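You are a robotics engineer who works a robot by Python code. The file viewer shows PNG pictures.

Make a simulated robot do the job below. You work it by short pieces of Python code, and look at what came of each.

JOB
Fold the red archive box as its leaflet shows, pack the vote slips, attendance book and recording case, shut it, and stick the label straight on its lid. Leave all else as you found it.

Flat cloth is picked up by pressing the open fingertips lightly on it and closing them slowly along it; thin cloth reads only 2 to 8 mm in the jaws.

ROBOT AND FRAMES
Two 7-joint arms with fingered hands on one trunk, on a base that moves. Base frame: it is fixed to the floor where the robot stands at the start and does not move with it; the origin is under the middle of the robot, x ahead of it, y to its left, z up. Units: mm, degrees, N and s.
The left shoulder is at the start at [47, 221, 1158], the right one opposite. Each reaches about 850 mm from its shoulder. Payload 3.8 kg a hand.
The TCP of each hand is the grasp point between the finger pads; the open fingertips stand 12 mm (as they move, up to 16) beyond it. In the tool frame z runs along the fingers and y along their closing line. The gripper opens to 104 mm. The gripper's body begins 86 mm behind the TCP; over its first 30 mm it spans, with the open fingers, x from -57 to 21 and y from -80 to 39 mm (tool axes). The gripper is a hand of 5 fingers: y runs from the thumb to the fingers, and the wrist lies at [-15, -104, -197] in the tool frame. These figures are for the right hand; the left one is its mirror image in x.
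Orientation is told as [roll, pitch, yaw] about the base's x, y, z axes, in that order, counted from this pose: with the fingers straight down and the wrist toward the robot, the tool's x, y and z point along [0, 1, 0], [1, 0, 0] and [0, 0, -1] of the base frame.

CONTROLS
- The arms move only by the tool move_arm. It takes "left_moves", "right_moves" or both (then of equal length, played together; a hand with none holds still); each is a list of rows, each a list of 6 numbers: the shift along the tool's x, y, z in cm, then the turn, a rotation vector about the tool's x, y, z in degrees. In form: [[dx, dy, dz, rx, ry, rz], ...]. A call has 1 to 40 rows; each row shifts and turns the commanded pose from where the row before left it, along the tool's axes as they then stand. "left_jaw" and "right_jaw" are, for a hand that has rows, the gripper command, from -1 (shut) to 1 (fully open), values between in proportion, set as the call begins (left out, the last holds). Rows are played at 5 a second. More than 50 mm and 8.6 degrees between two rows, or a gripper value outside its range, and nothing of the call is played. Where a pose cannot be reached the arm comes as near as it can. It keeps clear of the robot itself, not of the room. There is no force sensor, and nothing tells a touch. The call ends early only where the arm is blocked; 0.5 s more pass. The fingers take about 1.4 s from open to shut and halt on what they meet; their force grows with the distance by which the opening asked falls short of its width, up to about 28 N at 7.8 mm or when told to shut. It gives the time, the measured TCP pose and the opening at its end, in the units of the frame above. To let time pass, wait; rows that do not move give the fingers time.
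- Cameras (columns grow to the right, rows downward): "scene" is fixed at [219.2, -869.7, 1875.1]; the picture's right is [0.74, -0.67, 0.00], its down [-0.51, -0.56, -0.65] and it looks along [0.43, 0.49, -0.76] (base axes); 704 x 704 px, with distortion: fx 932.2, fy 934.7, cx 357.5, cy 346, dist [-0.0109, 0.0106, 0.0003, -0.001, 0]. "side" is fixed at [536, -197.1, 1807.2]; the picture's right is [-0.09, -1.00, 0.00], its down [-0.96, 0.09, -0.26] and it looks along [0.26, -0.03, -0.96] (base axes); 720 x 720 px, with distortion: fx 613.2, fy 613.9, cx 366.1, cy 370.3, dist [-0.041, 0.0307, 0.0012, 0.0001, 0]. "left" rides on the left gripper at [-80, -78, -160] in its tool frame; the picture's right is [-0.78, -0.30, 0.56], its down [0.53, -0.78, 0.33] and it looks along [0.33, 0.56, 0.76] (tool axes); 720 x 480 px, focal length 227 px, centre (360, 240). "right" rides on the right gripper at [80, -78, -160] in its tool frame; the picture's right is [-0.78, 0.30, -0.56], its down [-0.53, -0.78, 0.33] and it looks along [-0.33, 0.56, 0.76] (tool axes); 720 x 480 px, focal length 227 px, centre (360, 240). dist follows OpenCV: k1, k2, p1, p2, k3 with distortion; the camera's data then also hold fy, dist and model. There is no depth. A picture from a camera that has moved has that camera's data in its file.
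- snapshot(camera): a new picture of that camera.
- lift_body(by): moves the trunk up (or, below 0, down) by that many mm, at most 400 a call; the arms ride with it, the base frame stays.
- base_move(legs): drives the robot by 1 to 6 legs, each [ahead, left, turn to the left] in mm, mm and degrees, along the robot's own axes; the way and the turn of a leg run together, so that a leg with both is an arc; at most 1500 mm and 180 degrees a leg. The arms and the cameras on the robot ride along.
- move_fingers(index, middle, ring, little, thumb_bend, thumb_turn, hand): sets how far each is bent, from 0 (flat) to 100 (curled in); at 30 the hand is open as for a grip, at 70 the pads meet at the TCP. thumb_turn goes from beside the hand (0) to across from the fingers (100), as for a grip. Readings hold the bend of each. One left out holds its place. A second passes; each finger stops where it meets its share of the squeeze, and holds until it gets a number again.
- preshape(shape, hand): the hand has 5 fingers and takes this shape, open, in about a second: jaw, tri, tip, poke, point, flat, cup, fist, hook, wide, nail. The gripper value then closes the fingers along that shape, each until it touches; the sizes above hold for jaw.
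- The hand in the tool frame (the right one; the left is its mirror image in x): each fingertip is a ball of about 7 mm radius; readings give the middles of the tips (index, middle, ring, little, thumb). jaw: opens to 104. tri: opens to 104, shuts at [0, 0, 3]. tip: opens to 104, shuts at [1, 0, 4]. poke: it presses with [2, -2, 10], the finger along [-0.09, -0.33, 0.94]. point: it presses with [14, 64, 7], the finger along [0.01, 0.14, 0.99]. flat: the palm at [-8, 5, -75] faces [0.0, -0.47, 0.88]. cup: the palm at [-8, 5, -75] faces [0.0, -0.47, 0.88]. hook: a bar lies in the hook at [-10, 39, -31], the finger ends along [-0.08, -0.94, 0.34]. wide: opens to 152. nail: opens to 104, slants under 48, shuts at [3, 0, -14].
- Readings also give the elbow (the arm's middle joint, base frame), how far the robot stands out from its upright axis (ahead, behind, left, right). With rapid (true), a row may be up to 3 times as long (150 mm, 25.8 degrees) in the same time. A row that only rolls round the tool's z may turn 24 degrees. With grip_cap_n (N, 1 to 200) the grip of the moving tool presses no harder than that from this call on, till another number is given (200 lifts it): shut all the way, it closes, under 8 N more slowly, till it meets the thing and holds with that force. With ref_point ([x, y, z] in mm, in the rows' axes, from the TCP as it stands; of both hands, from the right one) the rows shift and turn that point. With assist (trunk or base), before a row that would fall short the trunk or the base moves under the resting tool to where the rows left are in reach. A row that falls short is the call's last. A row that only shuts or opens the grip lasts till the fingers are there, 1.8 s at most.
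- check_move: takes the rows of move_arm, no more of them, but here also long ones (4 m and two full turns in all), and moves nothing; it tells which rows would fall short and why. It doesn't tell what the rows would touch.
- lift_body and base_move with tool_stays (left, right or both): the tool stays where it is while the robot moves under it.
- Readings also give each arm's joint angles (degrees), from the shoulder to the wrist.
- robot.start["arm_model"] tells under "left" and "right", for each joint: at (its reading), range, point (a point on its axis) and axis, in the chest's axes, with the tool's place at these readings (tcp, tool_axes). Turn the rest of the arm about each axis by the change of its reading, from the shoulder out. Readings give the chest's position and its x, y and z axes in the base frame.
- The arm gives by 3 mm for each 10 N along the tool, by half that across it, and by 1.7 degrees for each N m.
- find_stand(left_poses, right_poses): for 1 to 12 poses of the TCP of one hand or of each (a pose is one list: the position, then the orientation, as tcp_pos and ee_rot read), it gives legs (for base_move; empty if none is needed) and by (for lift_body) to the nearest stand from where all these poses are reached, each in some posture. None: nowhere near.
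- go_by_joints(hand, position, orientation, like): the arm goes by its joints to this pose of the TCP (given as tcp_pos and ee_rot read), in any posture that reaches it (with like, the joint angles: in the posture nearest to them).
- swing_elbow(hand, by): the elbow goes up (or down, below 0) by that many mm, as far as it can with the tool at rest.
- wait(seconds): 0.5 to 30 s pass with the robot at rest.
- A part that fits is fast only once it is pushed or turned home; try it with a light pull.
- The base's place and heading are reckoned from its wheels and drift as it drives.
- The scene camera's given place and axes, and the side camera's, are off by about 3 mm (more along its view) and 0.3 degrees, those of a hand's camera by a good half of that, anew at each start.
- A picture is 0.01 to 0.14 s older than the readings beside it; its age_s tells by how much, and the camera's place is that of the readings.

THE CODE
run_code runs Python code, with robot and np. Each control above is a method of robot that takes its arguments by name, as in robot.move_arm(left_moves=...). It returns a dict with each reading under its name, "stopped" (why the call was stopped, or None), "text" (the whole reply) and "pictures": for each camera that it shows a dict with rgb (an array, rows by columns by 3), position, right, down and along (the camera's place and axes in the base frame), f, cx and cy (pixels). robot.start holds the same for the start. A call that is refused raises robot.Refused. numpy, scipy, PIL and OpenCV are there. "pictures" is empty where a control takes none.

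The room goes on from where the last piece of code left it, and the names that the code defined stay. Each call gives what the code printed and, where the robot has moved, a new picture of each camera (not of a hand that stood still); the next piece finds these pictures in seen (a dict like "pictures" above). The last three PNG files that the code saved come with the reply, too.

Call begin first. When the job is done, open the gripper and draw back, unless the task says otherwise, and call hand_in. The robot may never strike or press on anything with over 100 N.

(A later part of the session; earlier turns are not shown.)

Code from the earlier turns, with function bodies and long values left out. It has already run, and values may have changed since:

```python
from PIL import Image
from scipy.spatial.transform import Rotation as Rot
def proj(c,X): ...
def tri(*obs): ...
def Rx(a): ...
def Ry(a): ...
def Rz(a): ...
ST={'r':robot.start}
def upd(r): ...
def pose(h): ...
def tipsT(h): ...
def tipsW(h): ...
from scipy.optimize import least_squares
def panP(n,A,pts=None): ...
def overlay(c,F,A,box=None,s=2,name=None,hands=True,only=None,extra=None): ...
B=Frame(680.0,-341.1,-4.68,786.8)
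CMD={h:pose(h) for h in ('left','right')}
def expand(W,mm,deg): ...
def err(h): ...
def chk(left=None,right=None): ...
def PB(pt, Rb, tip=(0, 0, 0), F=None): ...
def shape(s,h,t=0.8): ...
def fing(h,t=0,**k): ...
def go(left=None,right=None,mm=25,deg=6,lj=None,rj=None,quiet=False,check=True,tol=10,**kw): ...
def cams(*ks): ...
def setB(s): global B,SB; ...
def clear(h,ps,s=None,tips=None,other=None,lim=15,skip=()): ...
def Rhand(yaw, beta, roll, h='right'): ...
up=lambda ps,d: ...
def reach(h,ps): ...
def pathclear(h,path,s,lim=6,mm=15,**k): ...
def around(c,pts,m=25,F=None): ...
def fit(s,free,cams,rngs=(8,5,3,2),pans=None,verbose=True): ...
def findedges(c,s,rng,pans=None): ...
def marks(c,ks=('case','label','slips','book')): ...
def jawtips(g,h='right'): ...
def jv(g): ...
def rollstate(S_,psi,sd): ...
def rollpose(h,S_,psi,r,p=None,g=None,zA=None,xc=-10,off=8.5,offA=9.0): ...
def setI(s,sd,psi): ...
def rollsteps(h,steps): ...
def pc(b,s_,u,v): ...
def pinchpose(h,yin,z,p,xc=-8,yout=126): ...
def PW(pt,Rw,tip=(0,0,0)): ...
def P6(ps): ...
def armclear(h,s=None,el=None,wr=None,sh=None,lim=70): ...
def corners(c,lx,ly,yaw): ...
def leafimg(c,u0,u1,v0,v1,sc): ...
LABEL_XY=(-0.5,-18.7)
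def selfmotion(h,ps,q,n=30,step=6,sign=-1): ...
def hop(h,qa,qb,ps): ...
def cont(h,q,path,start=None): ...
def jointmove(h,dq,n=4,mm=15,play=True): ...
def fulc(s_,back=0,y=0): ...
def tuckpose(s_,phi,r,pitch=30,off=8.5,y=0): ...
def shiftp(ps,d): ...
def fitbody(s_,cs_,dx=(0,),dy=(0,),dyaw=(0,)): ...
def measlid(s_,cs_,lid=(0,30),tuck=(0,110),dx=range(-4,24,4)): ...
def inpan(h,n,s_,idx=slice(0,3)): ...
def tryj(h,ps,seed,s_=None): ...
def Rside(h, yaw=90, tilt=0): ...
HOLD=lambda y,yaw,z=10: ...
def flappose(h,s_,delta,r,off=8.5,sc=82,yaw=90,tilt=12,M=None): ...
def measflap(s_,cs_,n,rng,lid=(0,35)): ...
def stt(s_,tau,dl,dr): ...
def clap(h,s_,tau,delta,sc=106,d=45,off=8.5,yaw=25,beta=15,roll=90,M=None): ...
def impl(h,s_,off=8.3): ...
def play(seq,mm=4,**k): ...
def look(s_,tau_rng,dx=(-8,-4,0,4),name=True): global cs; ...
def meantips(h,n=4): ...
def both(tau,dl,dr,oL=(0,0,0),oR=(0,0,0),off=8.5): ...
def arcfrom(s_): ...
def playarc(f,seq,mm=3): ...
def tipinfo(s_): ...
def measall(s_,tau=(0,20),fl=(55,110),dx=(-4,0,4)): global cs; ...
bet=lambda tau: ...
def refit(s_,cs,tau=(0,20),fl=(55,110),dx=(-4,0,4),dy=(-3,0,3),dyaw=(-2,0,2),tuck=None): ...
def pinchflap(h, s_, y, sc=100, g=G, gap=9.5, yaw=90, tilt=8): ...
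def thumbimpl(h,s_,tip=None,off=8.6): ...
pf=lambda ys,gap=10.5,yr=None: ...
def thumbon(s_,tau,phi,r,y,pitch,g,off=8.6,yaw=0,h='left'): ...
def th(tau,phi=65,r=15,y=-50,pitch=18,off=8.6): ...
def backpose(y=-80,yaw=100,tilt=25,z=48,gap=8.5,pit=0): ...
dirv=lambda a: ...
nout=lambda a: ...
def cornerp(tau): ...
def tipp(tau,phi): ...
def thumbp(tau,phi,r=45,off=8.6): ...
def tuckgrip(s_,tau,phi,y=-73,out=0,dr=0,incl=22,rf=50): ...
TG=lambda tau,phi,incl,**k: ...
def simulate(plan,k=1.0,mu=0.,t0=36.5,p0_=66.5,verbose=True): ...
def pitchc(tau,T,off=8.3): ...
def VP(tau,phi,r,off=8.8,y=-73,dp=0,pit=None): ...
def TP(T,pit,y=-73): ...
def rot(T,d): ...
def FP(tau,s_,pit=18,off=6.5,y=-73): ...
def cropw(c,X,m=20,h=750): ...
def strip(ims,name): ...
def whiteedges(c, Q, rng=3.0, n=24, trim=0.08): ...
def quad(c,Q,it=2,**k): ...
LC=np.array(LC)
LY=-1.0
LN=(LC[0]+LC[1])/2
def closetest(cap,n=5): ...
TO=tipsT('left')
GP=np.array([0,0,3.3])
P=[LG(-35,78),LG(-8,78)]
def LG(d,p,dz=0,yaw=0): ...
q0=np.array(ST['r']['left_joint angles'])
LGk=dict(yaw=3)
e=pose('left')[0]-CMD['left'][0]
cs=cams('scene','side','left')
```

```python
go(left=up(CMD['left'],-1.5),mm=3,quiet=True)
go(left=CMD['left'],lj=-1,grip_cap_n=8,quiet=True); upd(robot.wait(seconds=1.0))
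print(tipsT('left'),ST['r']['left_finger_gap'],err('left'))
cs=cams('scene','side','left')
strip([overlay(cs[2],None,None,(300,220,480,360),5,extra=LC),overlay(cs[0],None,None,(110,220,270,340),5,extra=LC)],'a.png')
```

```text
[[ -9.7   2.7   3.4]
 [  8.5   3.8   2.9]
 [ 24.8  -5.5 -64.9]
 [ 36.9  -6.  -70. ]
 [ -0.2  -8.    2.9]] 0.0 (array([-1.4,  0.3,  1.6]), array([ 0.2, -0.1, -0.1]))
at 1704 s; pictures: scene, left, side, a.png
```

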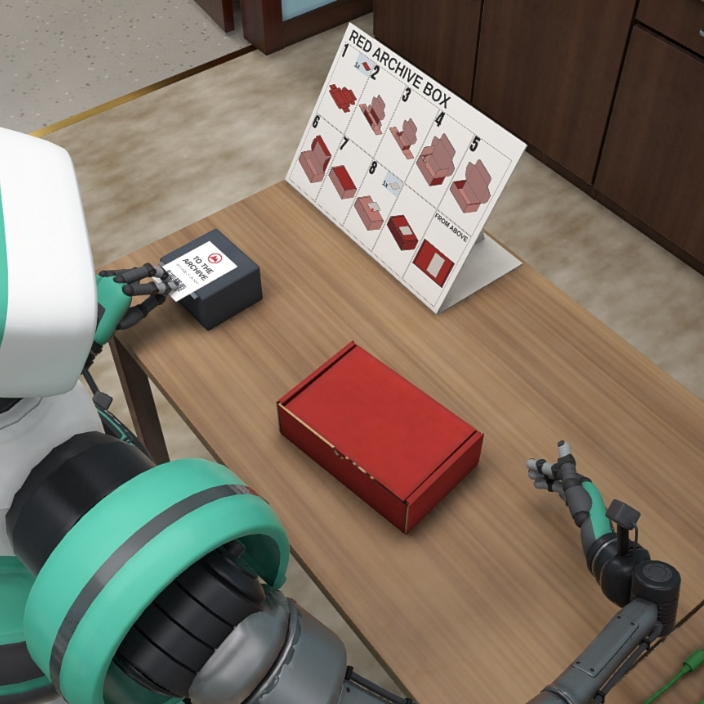

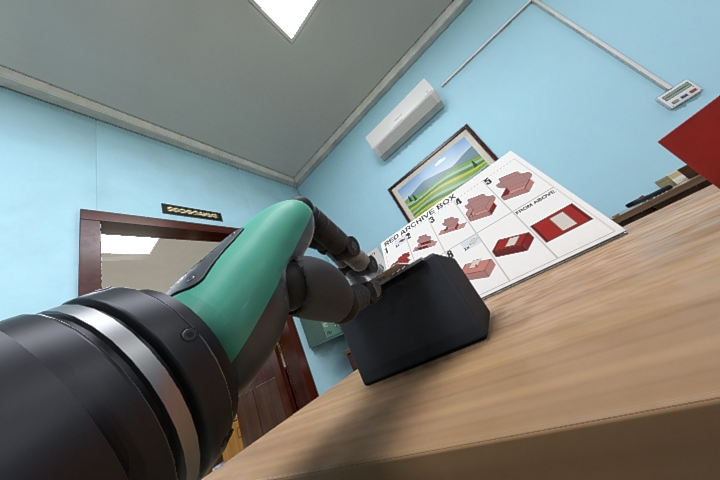

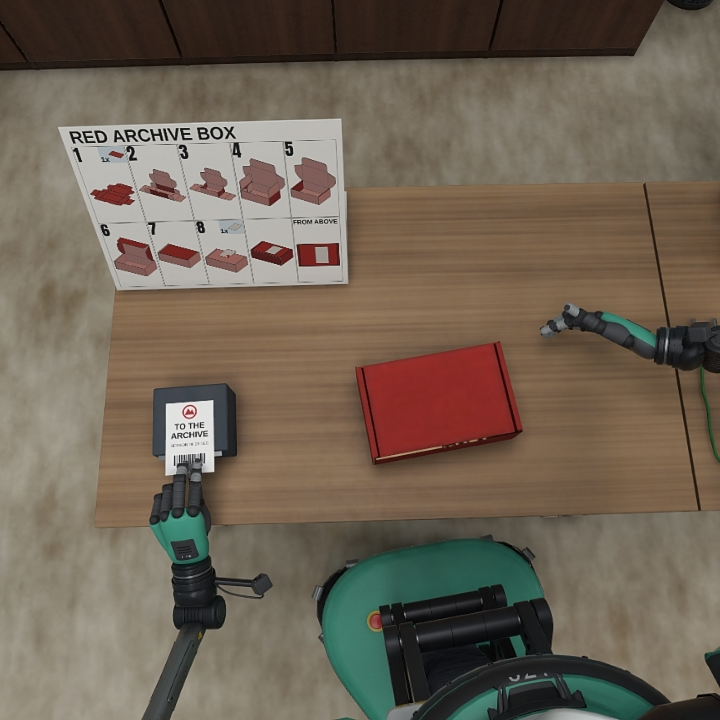

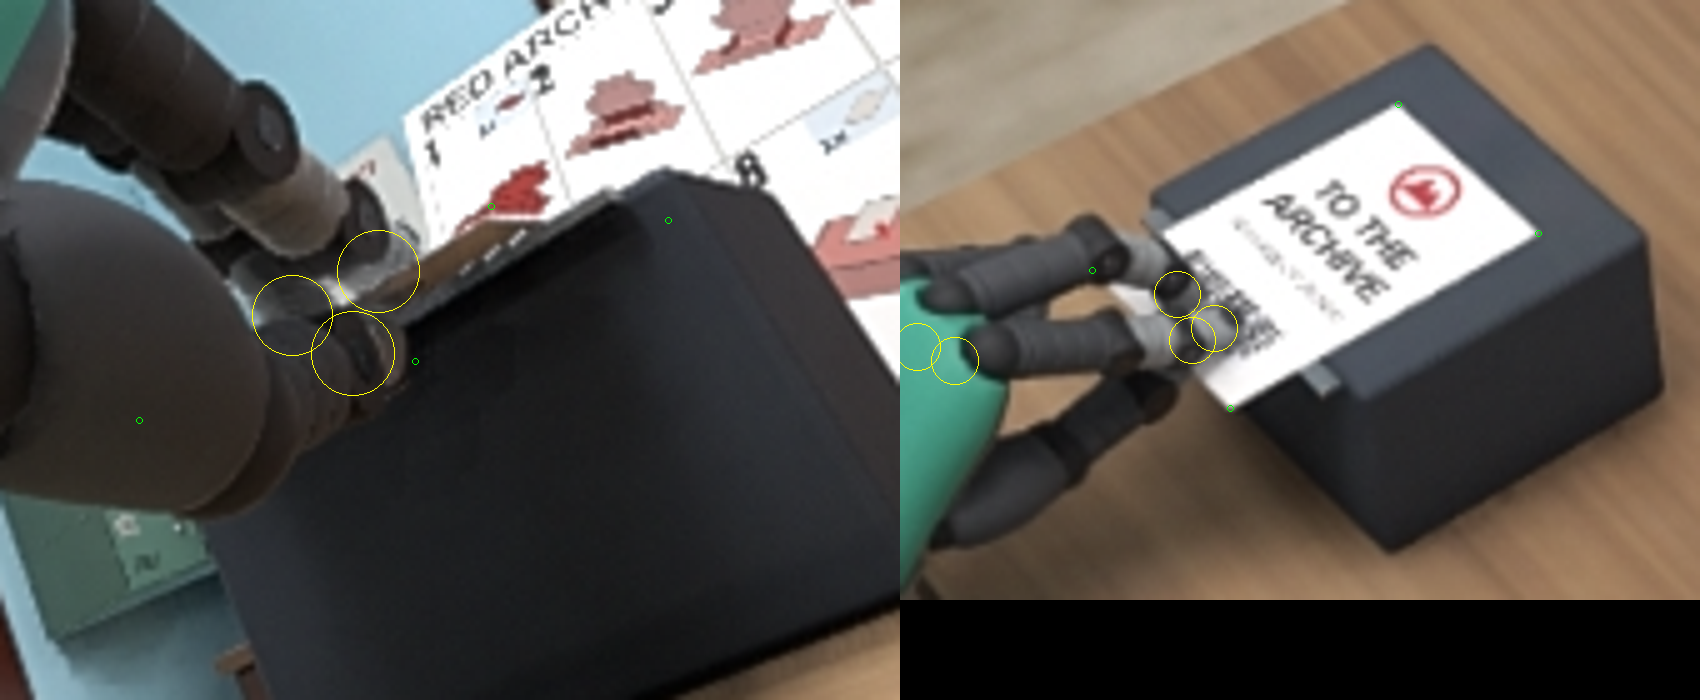

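```python
shw=lambda ps,d:(ps[0]+np.array(d,float),ps[1])
ref=cs
go(left=shw(CMD['left'],[-12,0,1.5]),mm=2)
print(tipsT('left')[[0,1,4]])
cs=cams('scene','side','left')
strip([overlay(cs[2],None,None,(300,220,480,360),4,extra=LC),overlay(cs[0],None,None,(110,220,270,340),4,extra=LC),overlay(cs[1],None,None,(140,370,250,500),4,extra=LC)],'a.png')
```

```text
left tcp(box) [-44.2 400.5  75.2] err [-0.4 -1.2  1. ] [ 0.1 -0.1  0.1] q [ -17   55  -31   84 -118  -72  168]
[[-9.3  3.   3.6]
 [ 8.8  4.7  4. ]
 [-0.2 -8.   2.9]]
at 1705 s; pictures: scene, left, side, a.png
```

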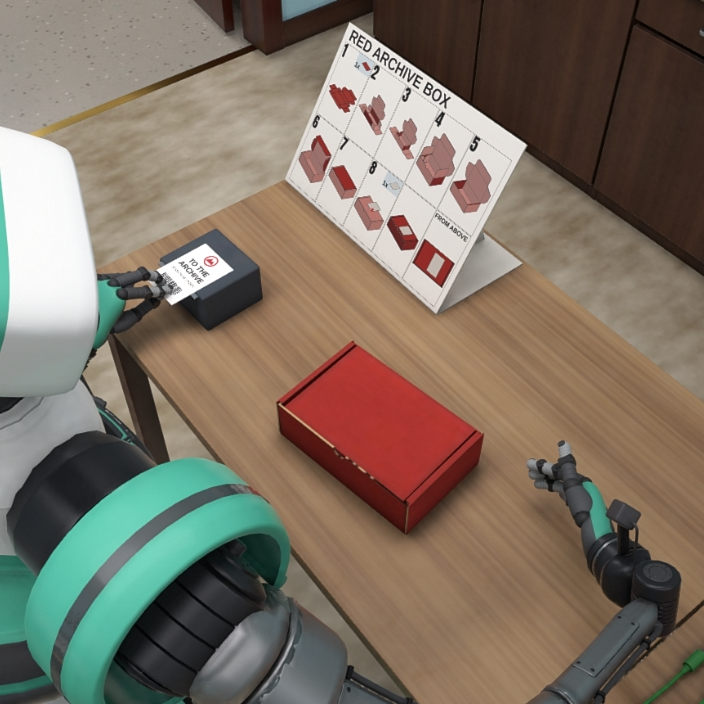

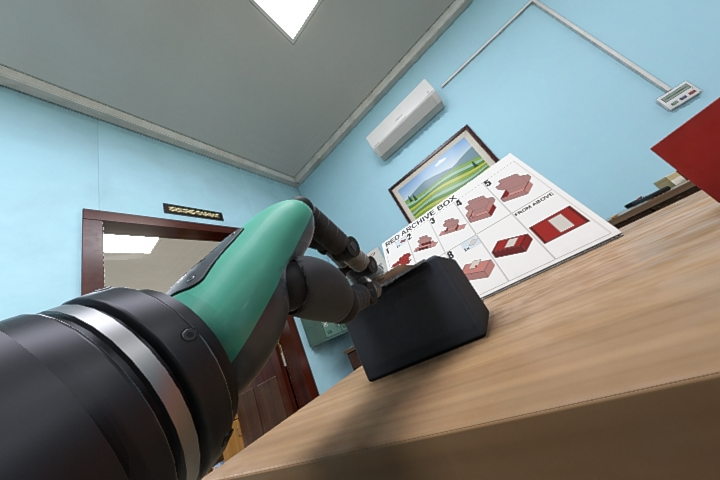

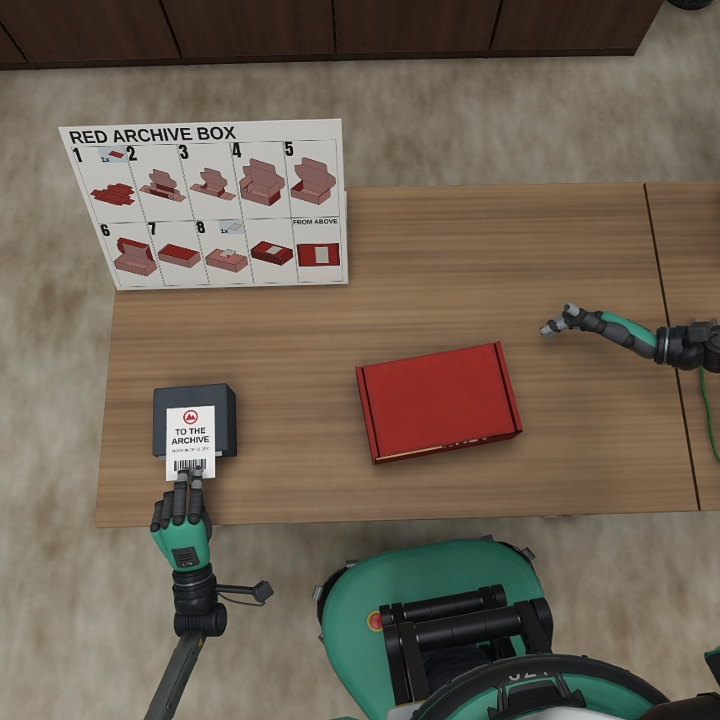

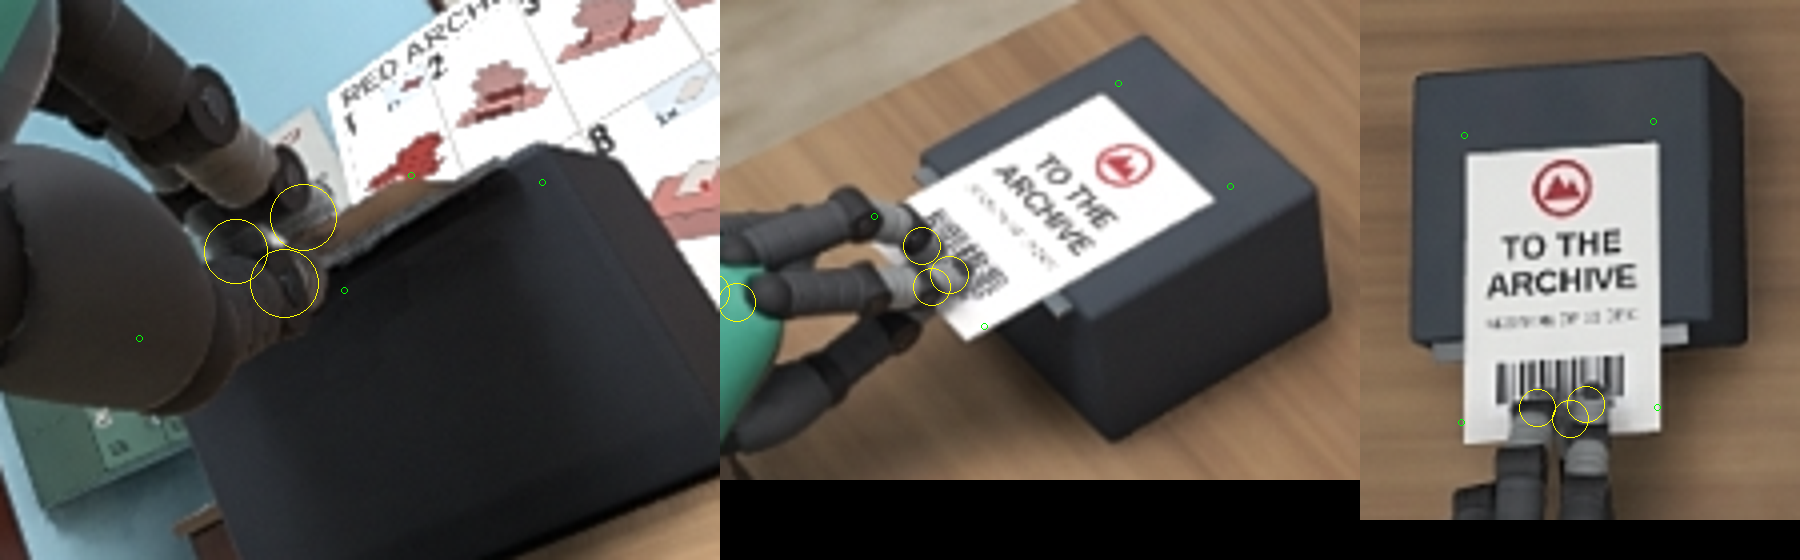

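```python
go(left=[shw(CMD['left'],[-8,0,10]),shw(CMD['left'],[-10,0,55])],mm=4)
upd(robot.wait(seconds=1))
cs=cams('scene','side','left')
strip([overlay(cs[2],None,None,(300,220,480,360),4),overlay(cs[0],None,None,(90,190,270,340),4),overlay(cs[1],None,None,(120,370,250,510),4)],'a.png')
print(tipsT('left')[[0,1,4]])
```

```text
left tcp(box) [-57.  403.9 128.3] err [-3.2  1.3 -0.9] [0.2 0.1 0.1] q [ -28   66  -25   99 -110  -73  162]
[[-9.7  1.5  4. ]
 [ 7.7  5.7  4.4]
 [ 0.2 -7.   2.1]]
at 1710 s; pictures: scene, left, side, a.png
```

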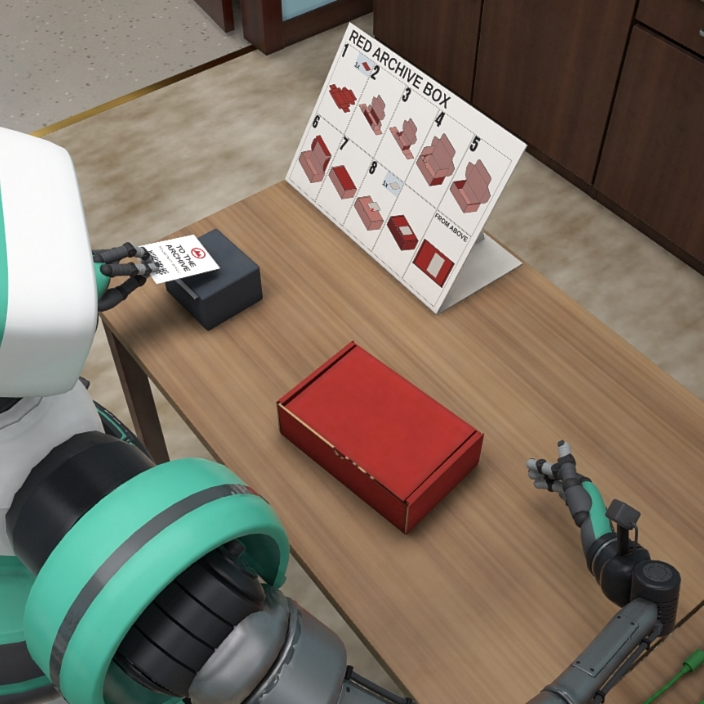

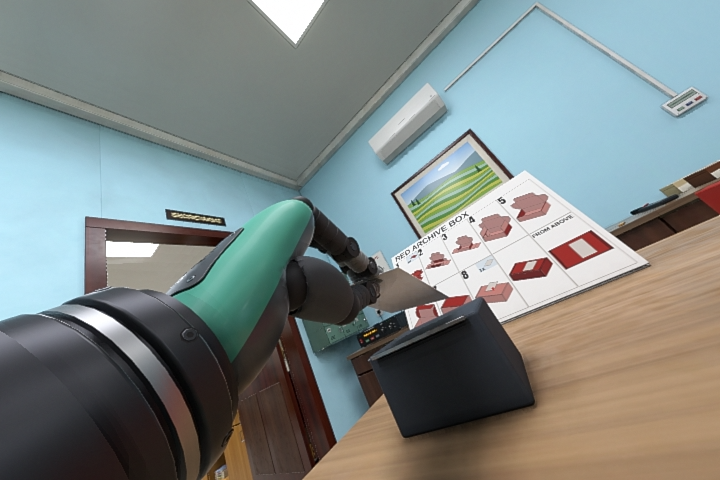

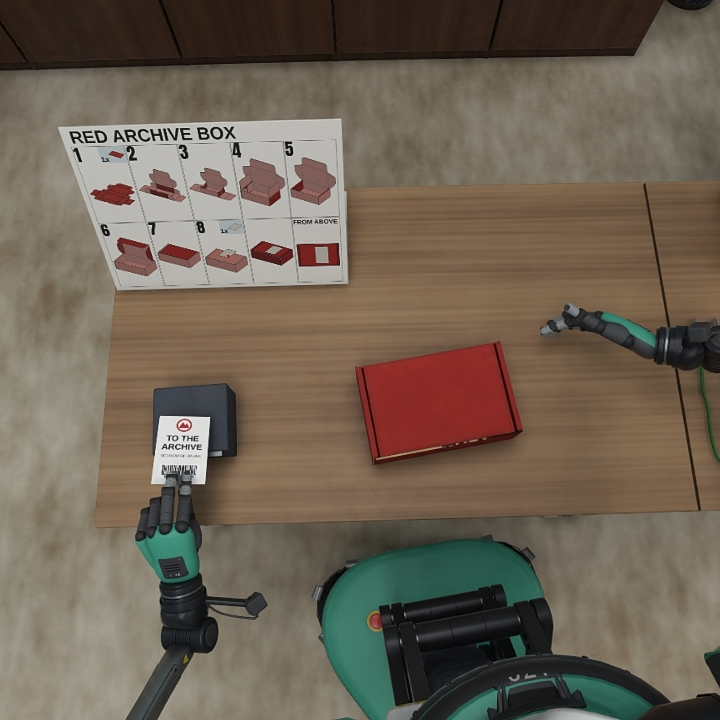

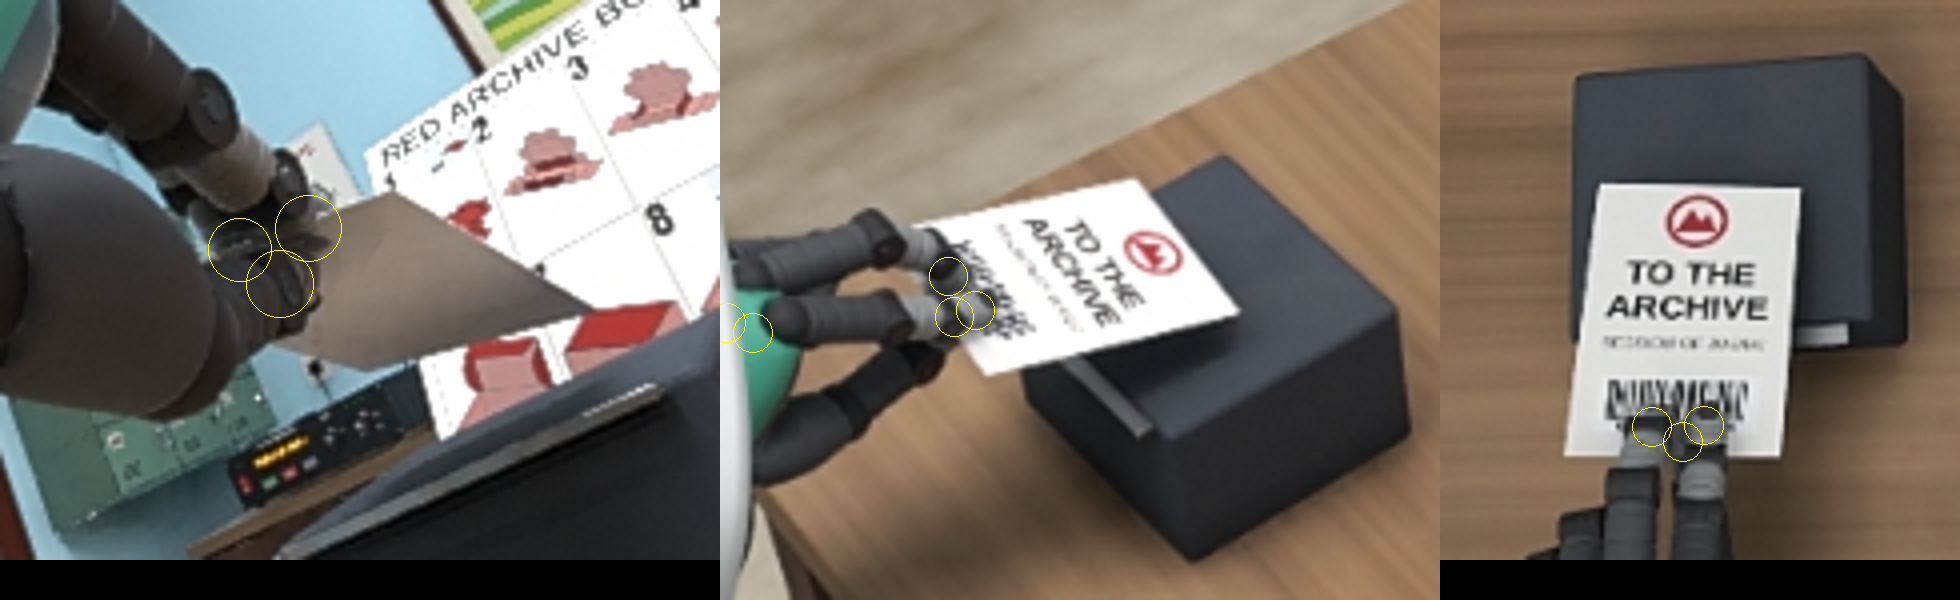

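```python
LOC=np.array([[-56.55,-37.55,0],[-56.55,37.55,0],[56.55,37.55,0],[56.55,-37.55,0]])
def LR(v): return Rz(v[3])@Ry(v[4])@Rx(v[5])
def LCs(v): return np.array(v[:3])+LOC@LR(v).T
def fitlabel(cs_,v,rngs=(6,4,2.5,2.5),verbose=True,fix=None):
    v=np.array(v,float)
    for rng in rngs:
        ob=[(c,whiteedges(c,proj(c,LCs(v)),rng=rng,n=30,trim=.06)) for c in cs_]
        def f(d):
            w=v+d; out=[]
            for c,E in ob:
                Q=proj(c,LCs(w))
                for e,a,b in zip(E,Q,np.roll(Q,-1,0)):
                    if len(e): t=(b-a)/np.linalg.norm(b-a); out.append((e-a)@np.array([t[1],-t[0]]))
            return np.concatenate(out+[d*0.01])
        r=least_squares(f,np.zeros(6),loss='cauchy',f_scale=max(.3,rng/8)); v=v+r.x
    if verbose: print('label',np.round(v,1),'med',round(float(np.median(np.abs(r.fun))),2),[[len(e) for e in E] for c,E in ob])
    return v
def inhand(v,h='left'):
    p,R=pose(h); return R.T@(v[:3]-p),R.T@LR(v)
def fromhand(HL,ps):
    R=ps[1]@HL[1]; a=Rot.from_matrix(R).as_euler('ZYX',degrees=True); return np.r_[ps[0]+ps[1]@HL[0],a]
print(np.round(Ry(10),2),np.round(Rx(10),2))
sc_=np.array([[90+(988-720)/4,190+377/4],[90+(1137-720)/4,190+178/4],[90+(1241-720)/4,190+313/4]])-.5
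sd_=np.array([[120+(1780-1440)/4,370+458/4],[120+(1600-1440)/4,370+183/4],[120+(1801-1440)/4,370+187/4]])-.5
X=np.array([tri((cs[0],a),(cs[1],b))[0] for a,b in zip(sc_,sd_)]); print(X)
ex=(X[2]-X[0])/np.linalg.norm(X[2]-X[0]); ey=X[1]-X[2]; ey-=ex*(ey@ex); ey/=np.linalg.norm(ey)
v=np.r_[(X[0]+X[1])/2,Rot.from_matrix(np.c_[ex,ey,np.cross(ex,ey)]).as_euler('ZYX',degrees=True)]; print(v)
v=fitlabel(cs[:2],v); print(inhand(v)[0],LCs(v))
for i in range(2):
    upd(robot.wait(seconds=4)); cs=cams('scene','side'); v=fitlabel(cs[:2],v); print(tipsT('left')[[0,1,4]].tolist())
```

```text
[[ 1.   0.   0.2]
 [ 0.   1.   0. ]
 [-0.2  0.   1. ]] [[ 1.   0.   0. ]
 [ 0.   1.  -0.2]
 [ 0.   0.2  1. ]]
[[639.7  25.  907.6]
 [752.2  96.6 886.6]
 [746.5  23.3 871.5]]
[695.9  60.8 897.1  -0.9  18.7  12.2]
label [695.9  60.8 897.3  -0.5  19.4  12.5] med 0.1 [[6, 25, 30, 30], [13, 30, 30, 30]]
[-1.6 -3.6 49.8] [[639.5  24.6 908.3]
 [645.6  97.9 923.7]
 [752.3  96.9 886.2]
 [746.2  23.7 870.8]]
label [695.4  62.2 897.1   1.3  19.6  10.9] med 0.1 [[6, 24, 30, 30], [13, 30, 30, 30]]
[[-9.7, 1.5, 4.0], [9.2, 6.0, 2.8], [0.2, -7.0, 2.1]]
label [695.1  62.4 896.5   1.6  20.6   9.5] med 0.1 [[6, 24, 30, 30], [12, 30, 30, 30]]
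[[-8.9, 3.3, 3.8], [9.2, 6.0, 2.8], [0.2, -7.0, 2.1]]
at 1718 s; pictures: scene, side
```

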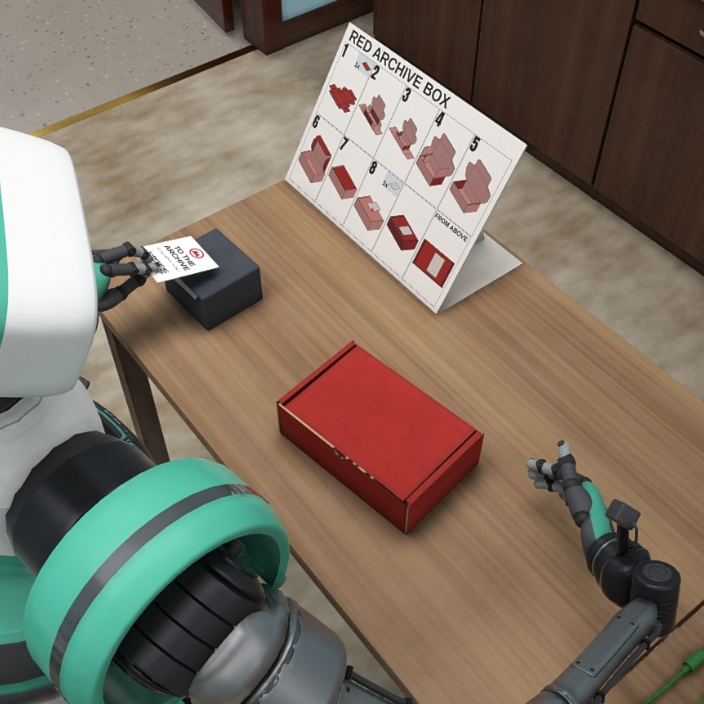

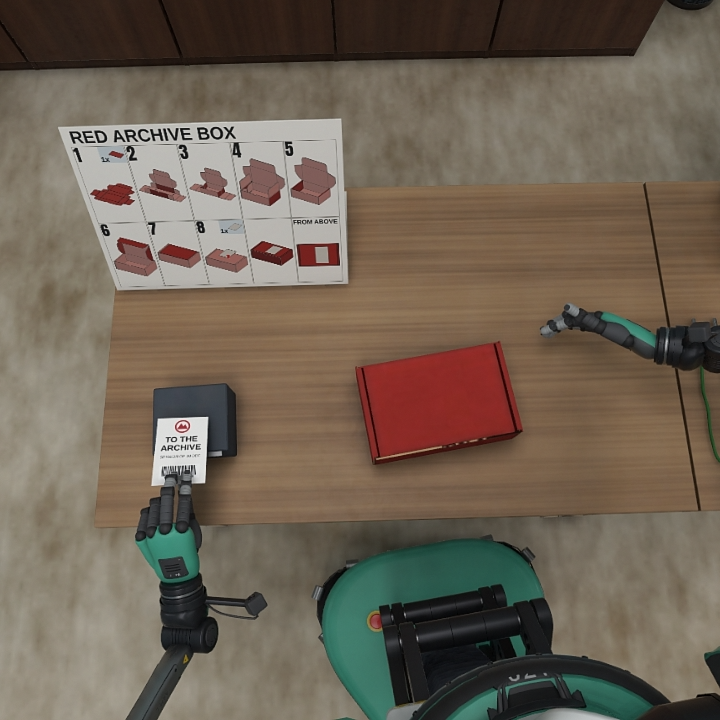

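```python
s=fit(dict(SB,lid=91,tuck=90),['x','y','yaw'],cs[:2],rngs=(3,2,1.5),pans=['base','F','K','SL','SR','rL','rR','lid'])
for c in cs[:2]: fit(s,['x','y','yaw'],[c],rngs=(2,1.5),pans=['base','F','K','SL','SR','rL','rR','lid'])
setB(s)
ZL=73.6
def labtarget(gam,h=0,dx=0,dy=0):
    far=np.array([LABEL_XY[0]+56.55+dx,LABEL_XY[1]+dy,ZL+0.3+h]); c=far-Ry(gam)@np.array([56.55,0,0])
    return np.r_[B.w(c),SB['yaw'],gam,0]
def handfor(vt,HL):
    R=LR(vt)@HL[1].T; return (vt[:3]-R@HL[0],R)
HL=inhand(v)
for gam in (18,22,26):
    ps=handfor(labtarget(gam),HL); print(gam,np.round(B.l(ps[0])),round(reach('left',ps)),clear('left',ps,SB,lim=20))
h0=shw(CMD['left'],[0,0,30]); h1=handfor(labtarget(22,45),HL)
pathclear('left',[h0,h1],SB,lim=40)
print(cont('left',ST['r']['left_joint angles'],[h0,h1]),cont('left',ST['r']['left_joint angles'],[h0,h1,handfor(labtarget(22),HL)]))
print(min(LCs(fromhand(HL,p_))[:,2].min() for p_ in expand({'left':[h0,h1]},15,5)['left'][2:]))
chk(left=[h0,h1,handfor(labtarget(22),HL)])
```

```text
{'x': 743.7, 'y': -336.3, 'yaw': 5.7} med 0.53 n 415
{'x': 743.7, 'y': -336.5, 'yaw': 5.8} med 0.43 n 255
{'x': 743.6, 'y': -335.5, 'yaw': 5.2} med 0.31 n 152
18 [-45. -19. 106.] 526 {'F': ('f4', 7.5), 'lid': ('f4', 10.7), 'tuck': ('f4', 10.7)}
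22 [-43. -19. 113.] 509 {'F': ('f4', 16.6), 'lid': ('f4', 19.7), 'tuck': ('f4', 19.7)}
26 [-40. -19. 119.] 492 {}
path {} reach 384 475
(array([  -3.6,    2.1,  -53.4,   91.6, -119.3,  -66. ,  114. ]), np.float64(0.007548819435716349)) (array([  -1.4,    1.1,  -54.1,   81.5, -120.8,  -70.6,  121.2]), np.float64(0.008890344524805503))
901.8742319642664
every row is in reach
left fingertips at the last pose, as now bent (base frame): [[708.0, -367.0, 899.0], [705.0, -349.0, 899.0], [634.0, -344.0, 906.0], [627.0, -333.0, 903.0], [702.0, -361.0, 889.0]]
at 1718 s; pictures: scene, side
```

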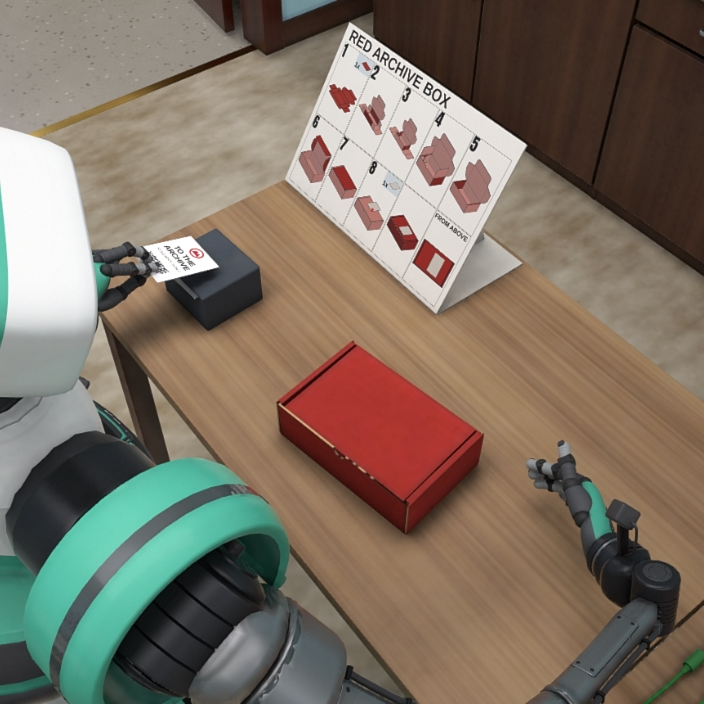

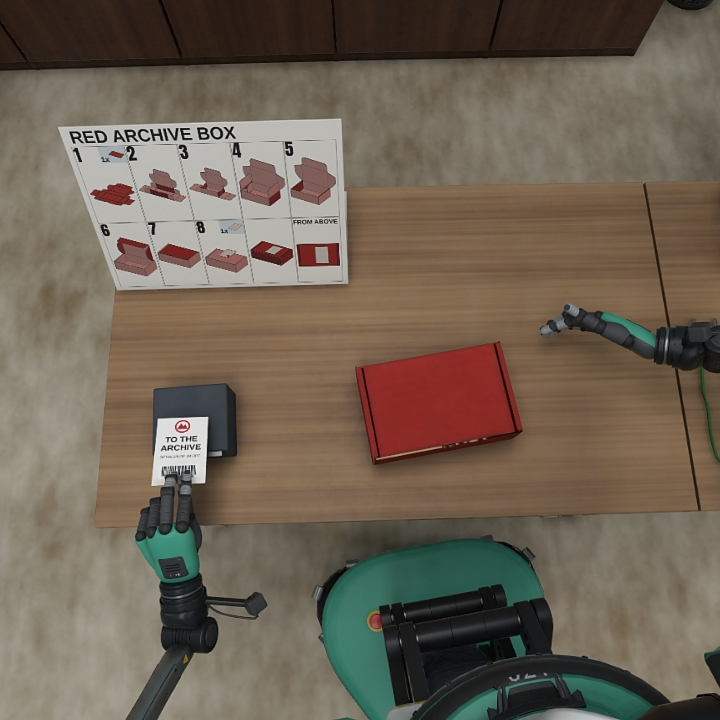

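```python
go(right=shiftp(CMD['right'],[-10,-40,80]),mm=20,quiet=True)
fing('right',0.5,index=10,middle=0,ring=0,little=0)
TI=meantips('right',2); print(TI)
RP=Rhand(72,18,-8,'right')
def RI(pt,R=None): return PB(pt,RP if R is None else R,TI[0])
sb=RI([45,-160,140])
print(np.round(B.l(RI([48,-19,85])[0]+TI@RI([48,-19,85])[1].T)),reach('right',RI([48,-19,85])),clear('right',RI([48,-19,85]),SB,lim=30,other=handfor(labtarget(22),HL)))
w=pathclear('right',[sb],SB,lim=40); assert min([x[1] for x in w.values()]+[99])>10
go(right=sb,mm=20,deg=6)
go(left=[h0,h1],mm=12,deg=3)
upd(robot.wait(seconds=0.5))
cs=cams(); v=fitlabel(cs[:2],fromhand(HL,pose('left'))); print('target',labtarget(22,45))
def showlab(v,name='a.png'):
    X=np.r_[LCs(v),B.w(panP('lid',SB))]; ims=[]
    for c in (cs[0],cs[1]):
        _,b=around(c,B.l(X),25); ims.append(overlay(c,None,None,b,750/(b[3]-b[1]),extra=np.r_[LCs(v),LCs(labtarget(0))]))
    strip(ims,name)
showlab(v)
```

```text
[[  9.1  85.9 -13. ]
 [-10.2 106.  -19.5]
 [-33.5  98.4 -23.5]
 [-54.7  76.7 -35.7]
 [ 39.4  57.2 -47. ]]
[[ 48. -19.  85.]
 [ 70.  -6.  97.]
 [ 90. -20. 103.]
 [103. -48. 114.]
 [  6. -43. 109.]] 486.44403105633353 {'K': ('tip1', 17.4), 'lid': ('tip0', 5.2)}
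path {} reach 495 541
right tcp(box) [  35.7 -240.6  114. ] err [0.5 2.2 0. ] [-0.3 -0.   0.2] q [ 30  53 -29  86  98 -66 -74]
left tcp(box) [-43.1 -19.7 156.3] err [-0.5 -0.4 -1.3] [ 0.  -0.3 -0. ] q [  -3    3  -54   92 -119  -67  114]
label [ 747.7 -352.9  922.1    4.8   22.7   -0.5] med 0.11 [[6, 23, 30, 30], [13, 30, 30, 30]]
target [ 749.2 -354.5  924.6    5.7   22.     0. ]
at 1735 s; pictures: scene, right, left, side, a.png
```

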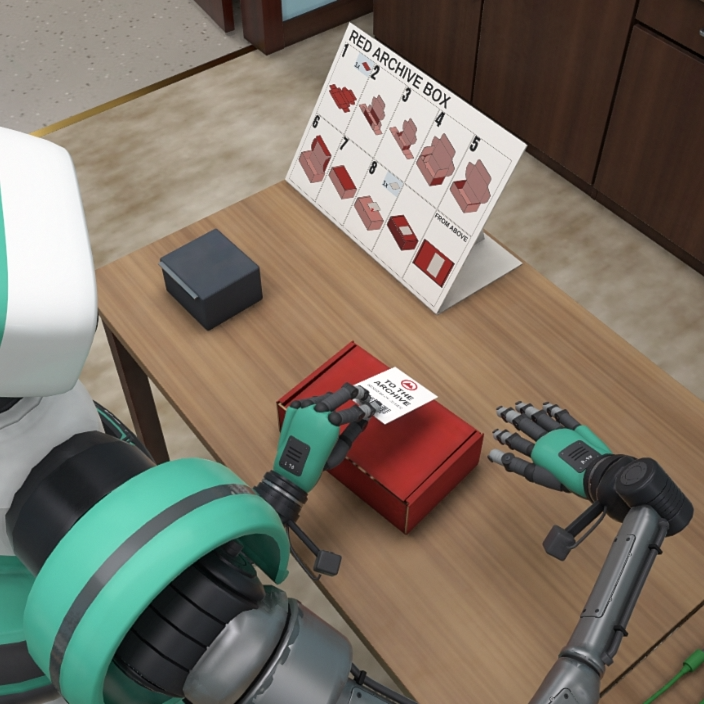

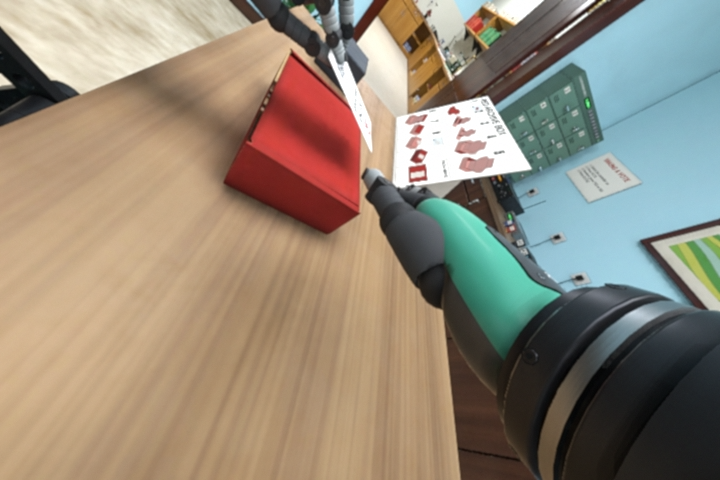

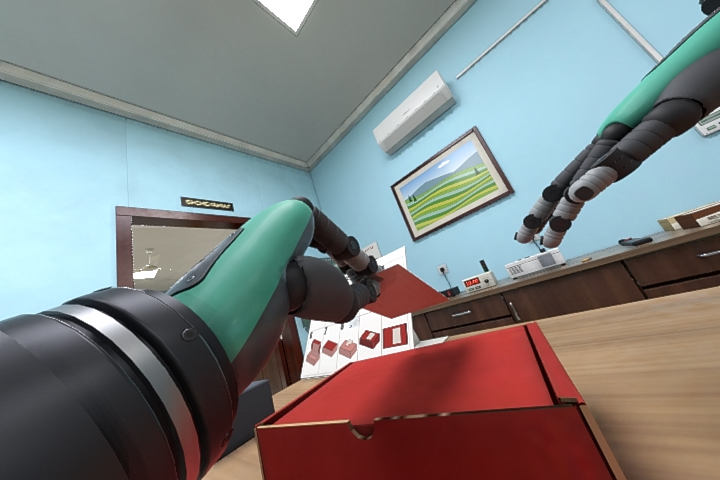

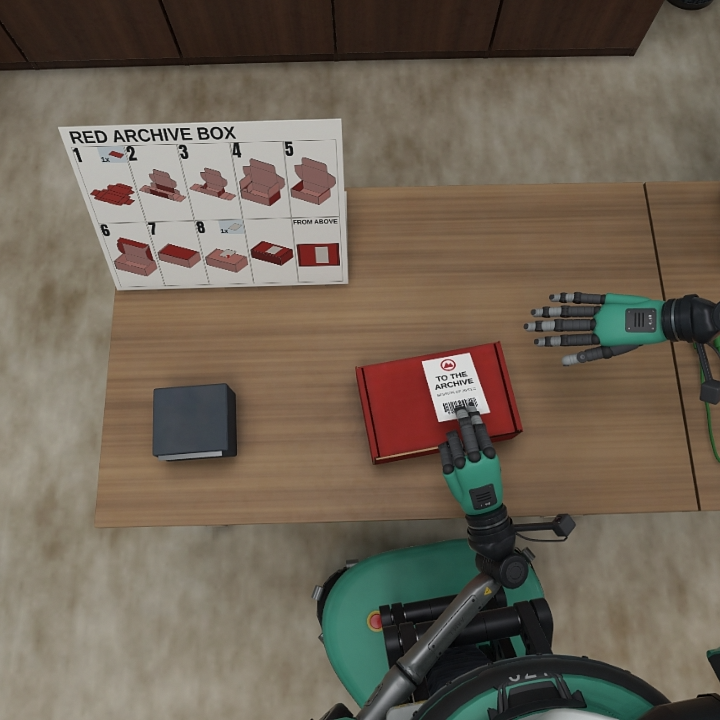

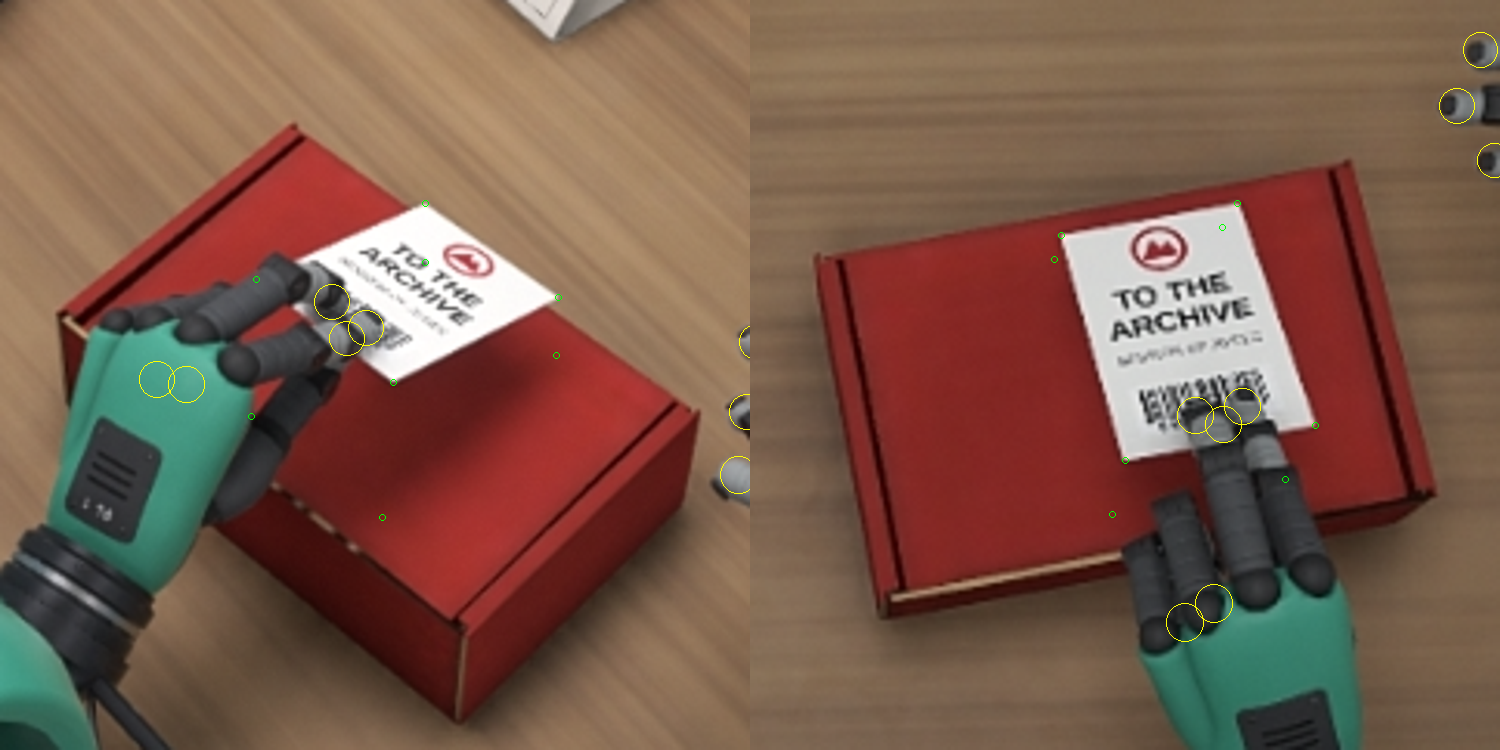

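```python
def servo(vt,v,mm=6):
    # move the commanded pose by the transform that takes the measured label pose to the wanted one
    dR=LR(vt)@LR(v).T; p,R=CMD['left']; ps=(vt[:3]+dR@(p-v[:3]),dR@R)
    print(clear('left',ps,SB,lim=20)); go(left=ps,mm=mm,deg=2); upd(robot.wait(seconds=0.5))
def rep(v):
    C=B.l(LCs(v)); far=(C[2]+C[3])/2
    print('far mid',np.round(far-[LABEL_XY[0]+56.55,LABEL_XY[1],ZL],1),'far z',np.round(C[2:,2]-ZL,1),'yaw',round(v[3]-SB['yaw'],1),'gam',round(v[4],1),'roll',round(v[5],1))
servo(labtarget(21,7),v)
cs=cams(); v=fitlabel(cs[:2],labtarget(21,7)); rep(v); showlab(v)
strip([Image.fromarray(cs[3]['rgb']).crop((210,0,400,190)).rotate(100,Image.BICUBIC).resize((760,760),Image.BICUBIC),Image.fromarray(cs[2]['rgb']).crop((260,220,480,410)).resize((880,760),Image.BICUBIC)],'b.png')
```

```text
{}
left tcp(box) [-41.6 -20.1 118.1] err [ 0.6  1.8 -1.7] [-0.   0.1  0.3] q [   1    2  -57   81 -119  -74  120]
label [ 748.4 -353.5  884.7    5.8   21.4   -0.1] med 0.1 [[6, 24, 30, 30], [12, 30, 30, 30]]
far mid [-0.5  1.2  6. ] far z [5.9 6. ] yaw 0.1 gam 21.4 roll -0.1
at 1738 s; pictures: scene, left, side, a.png, b.png
```

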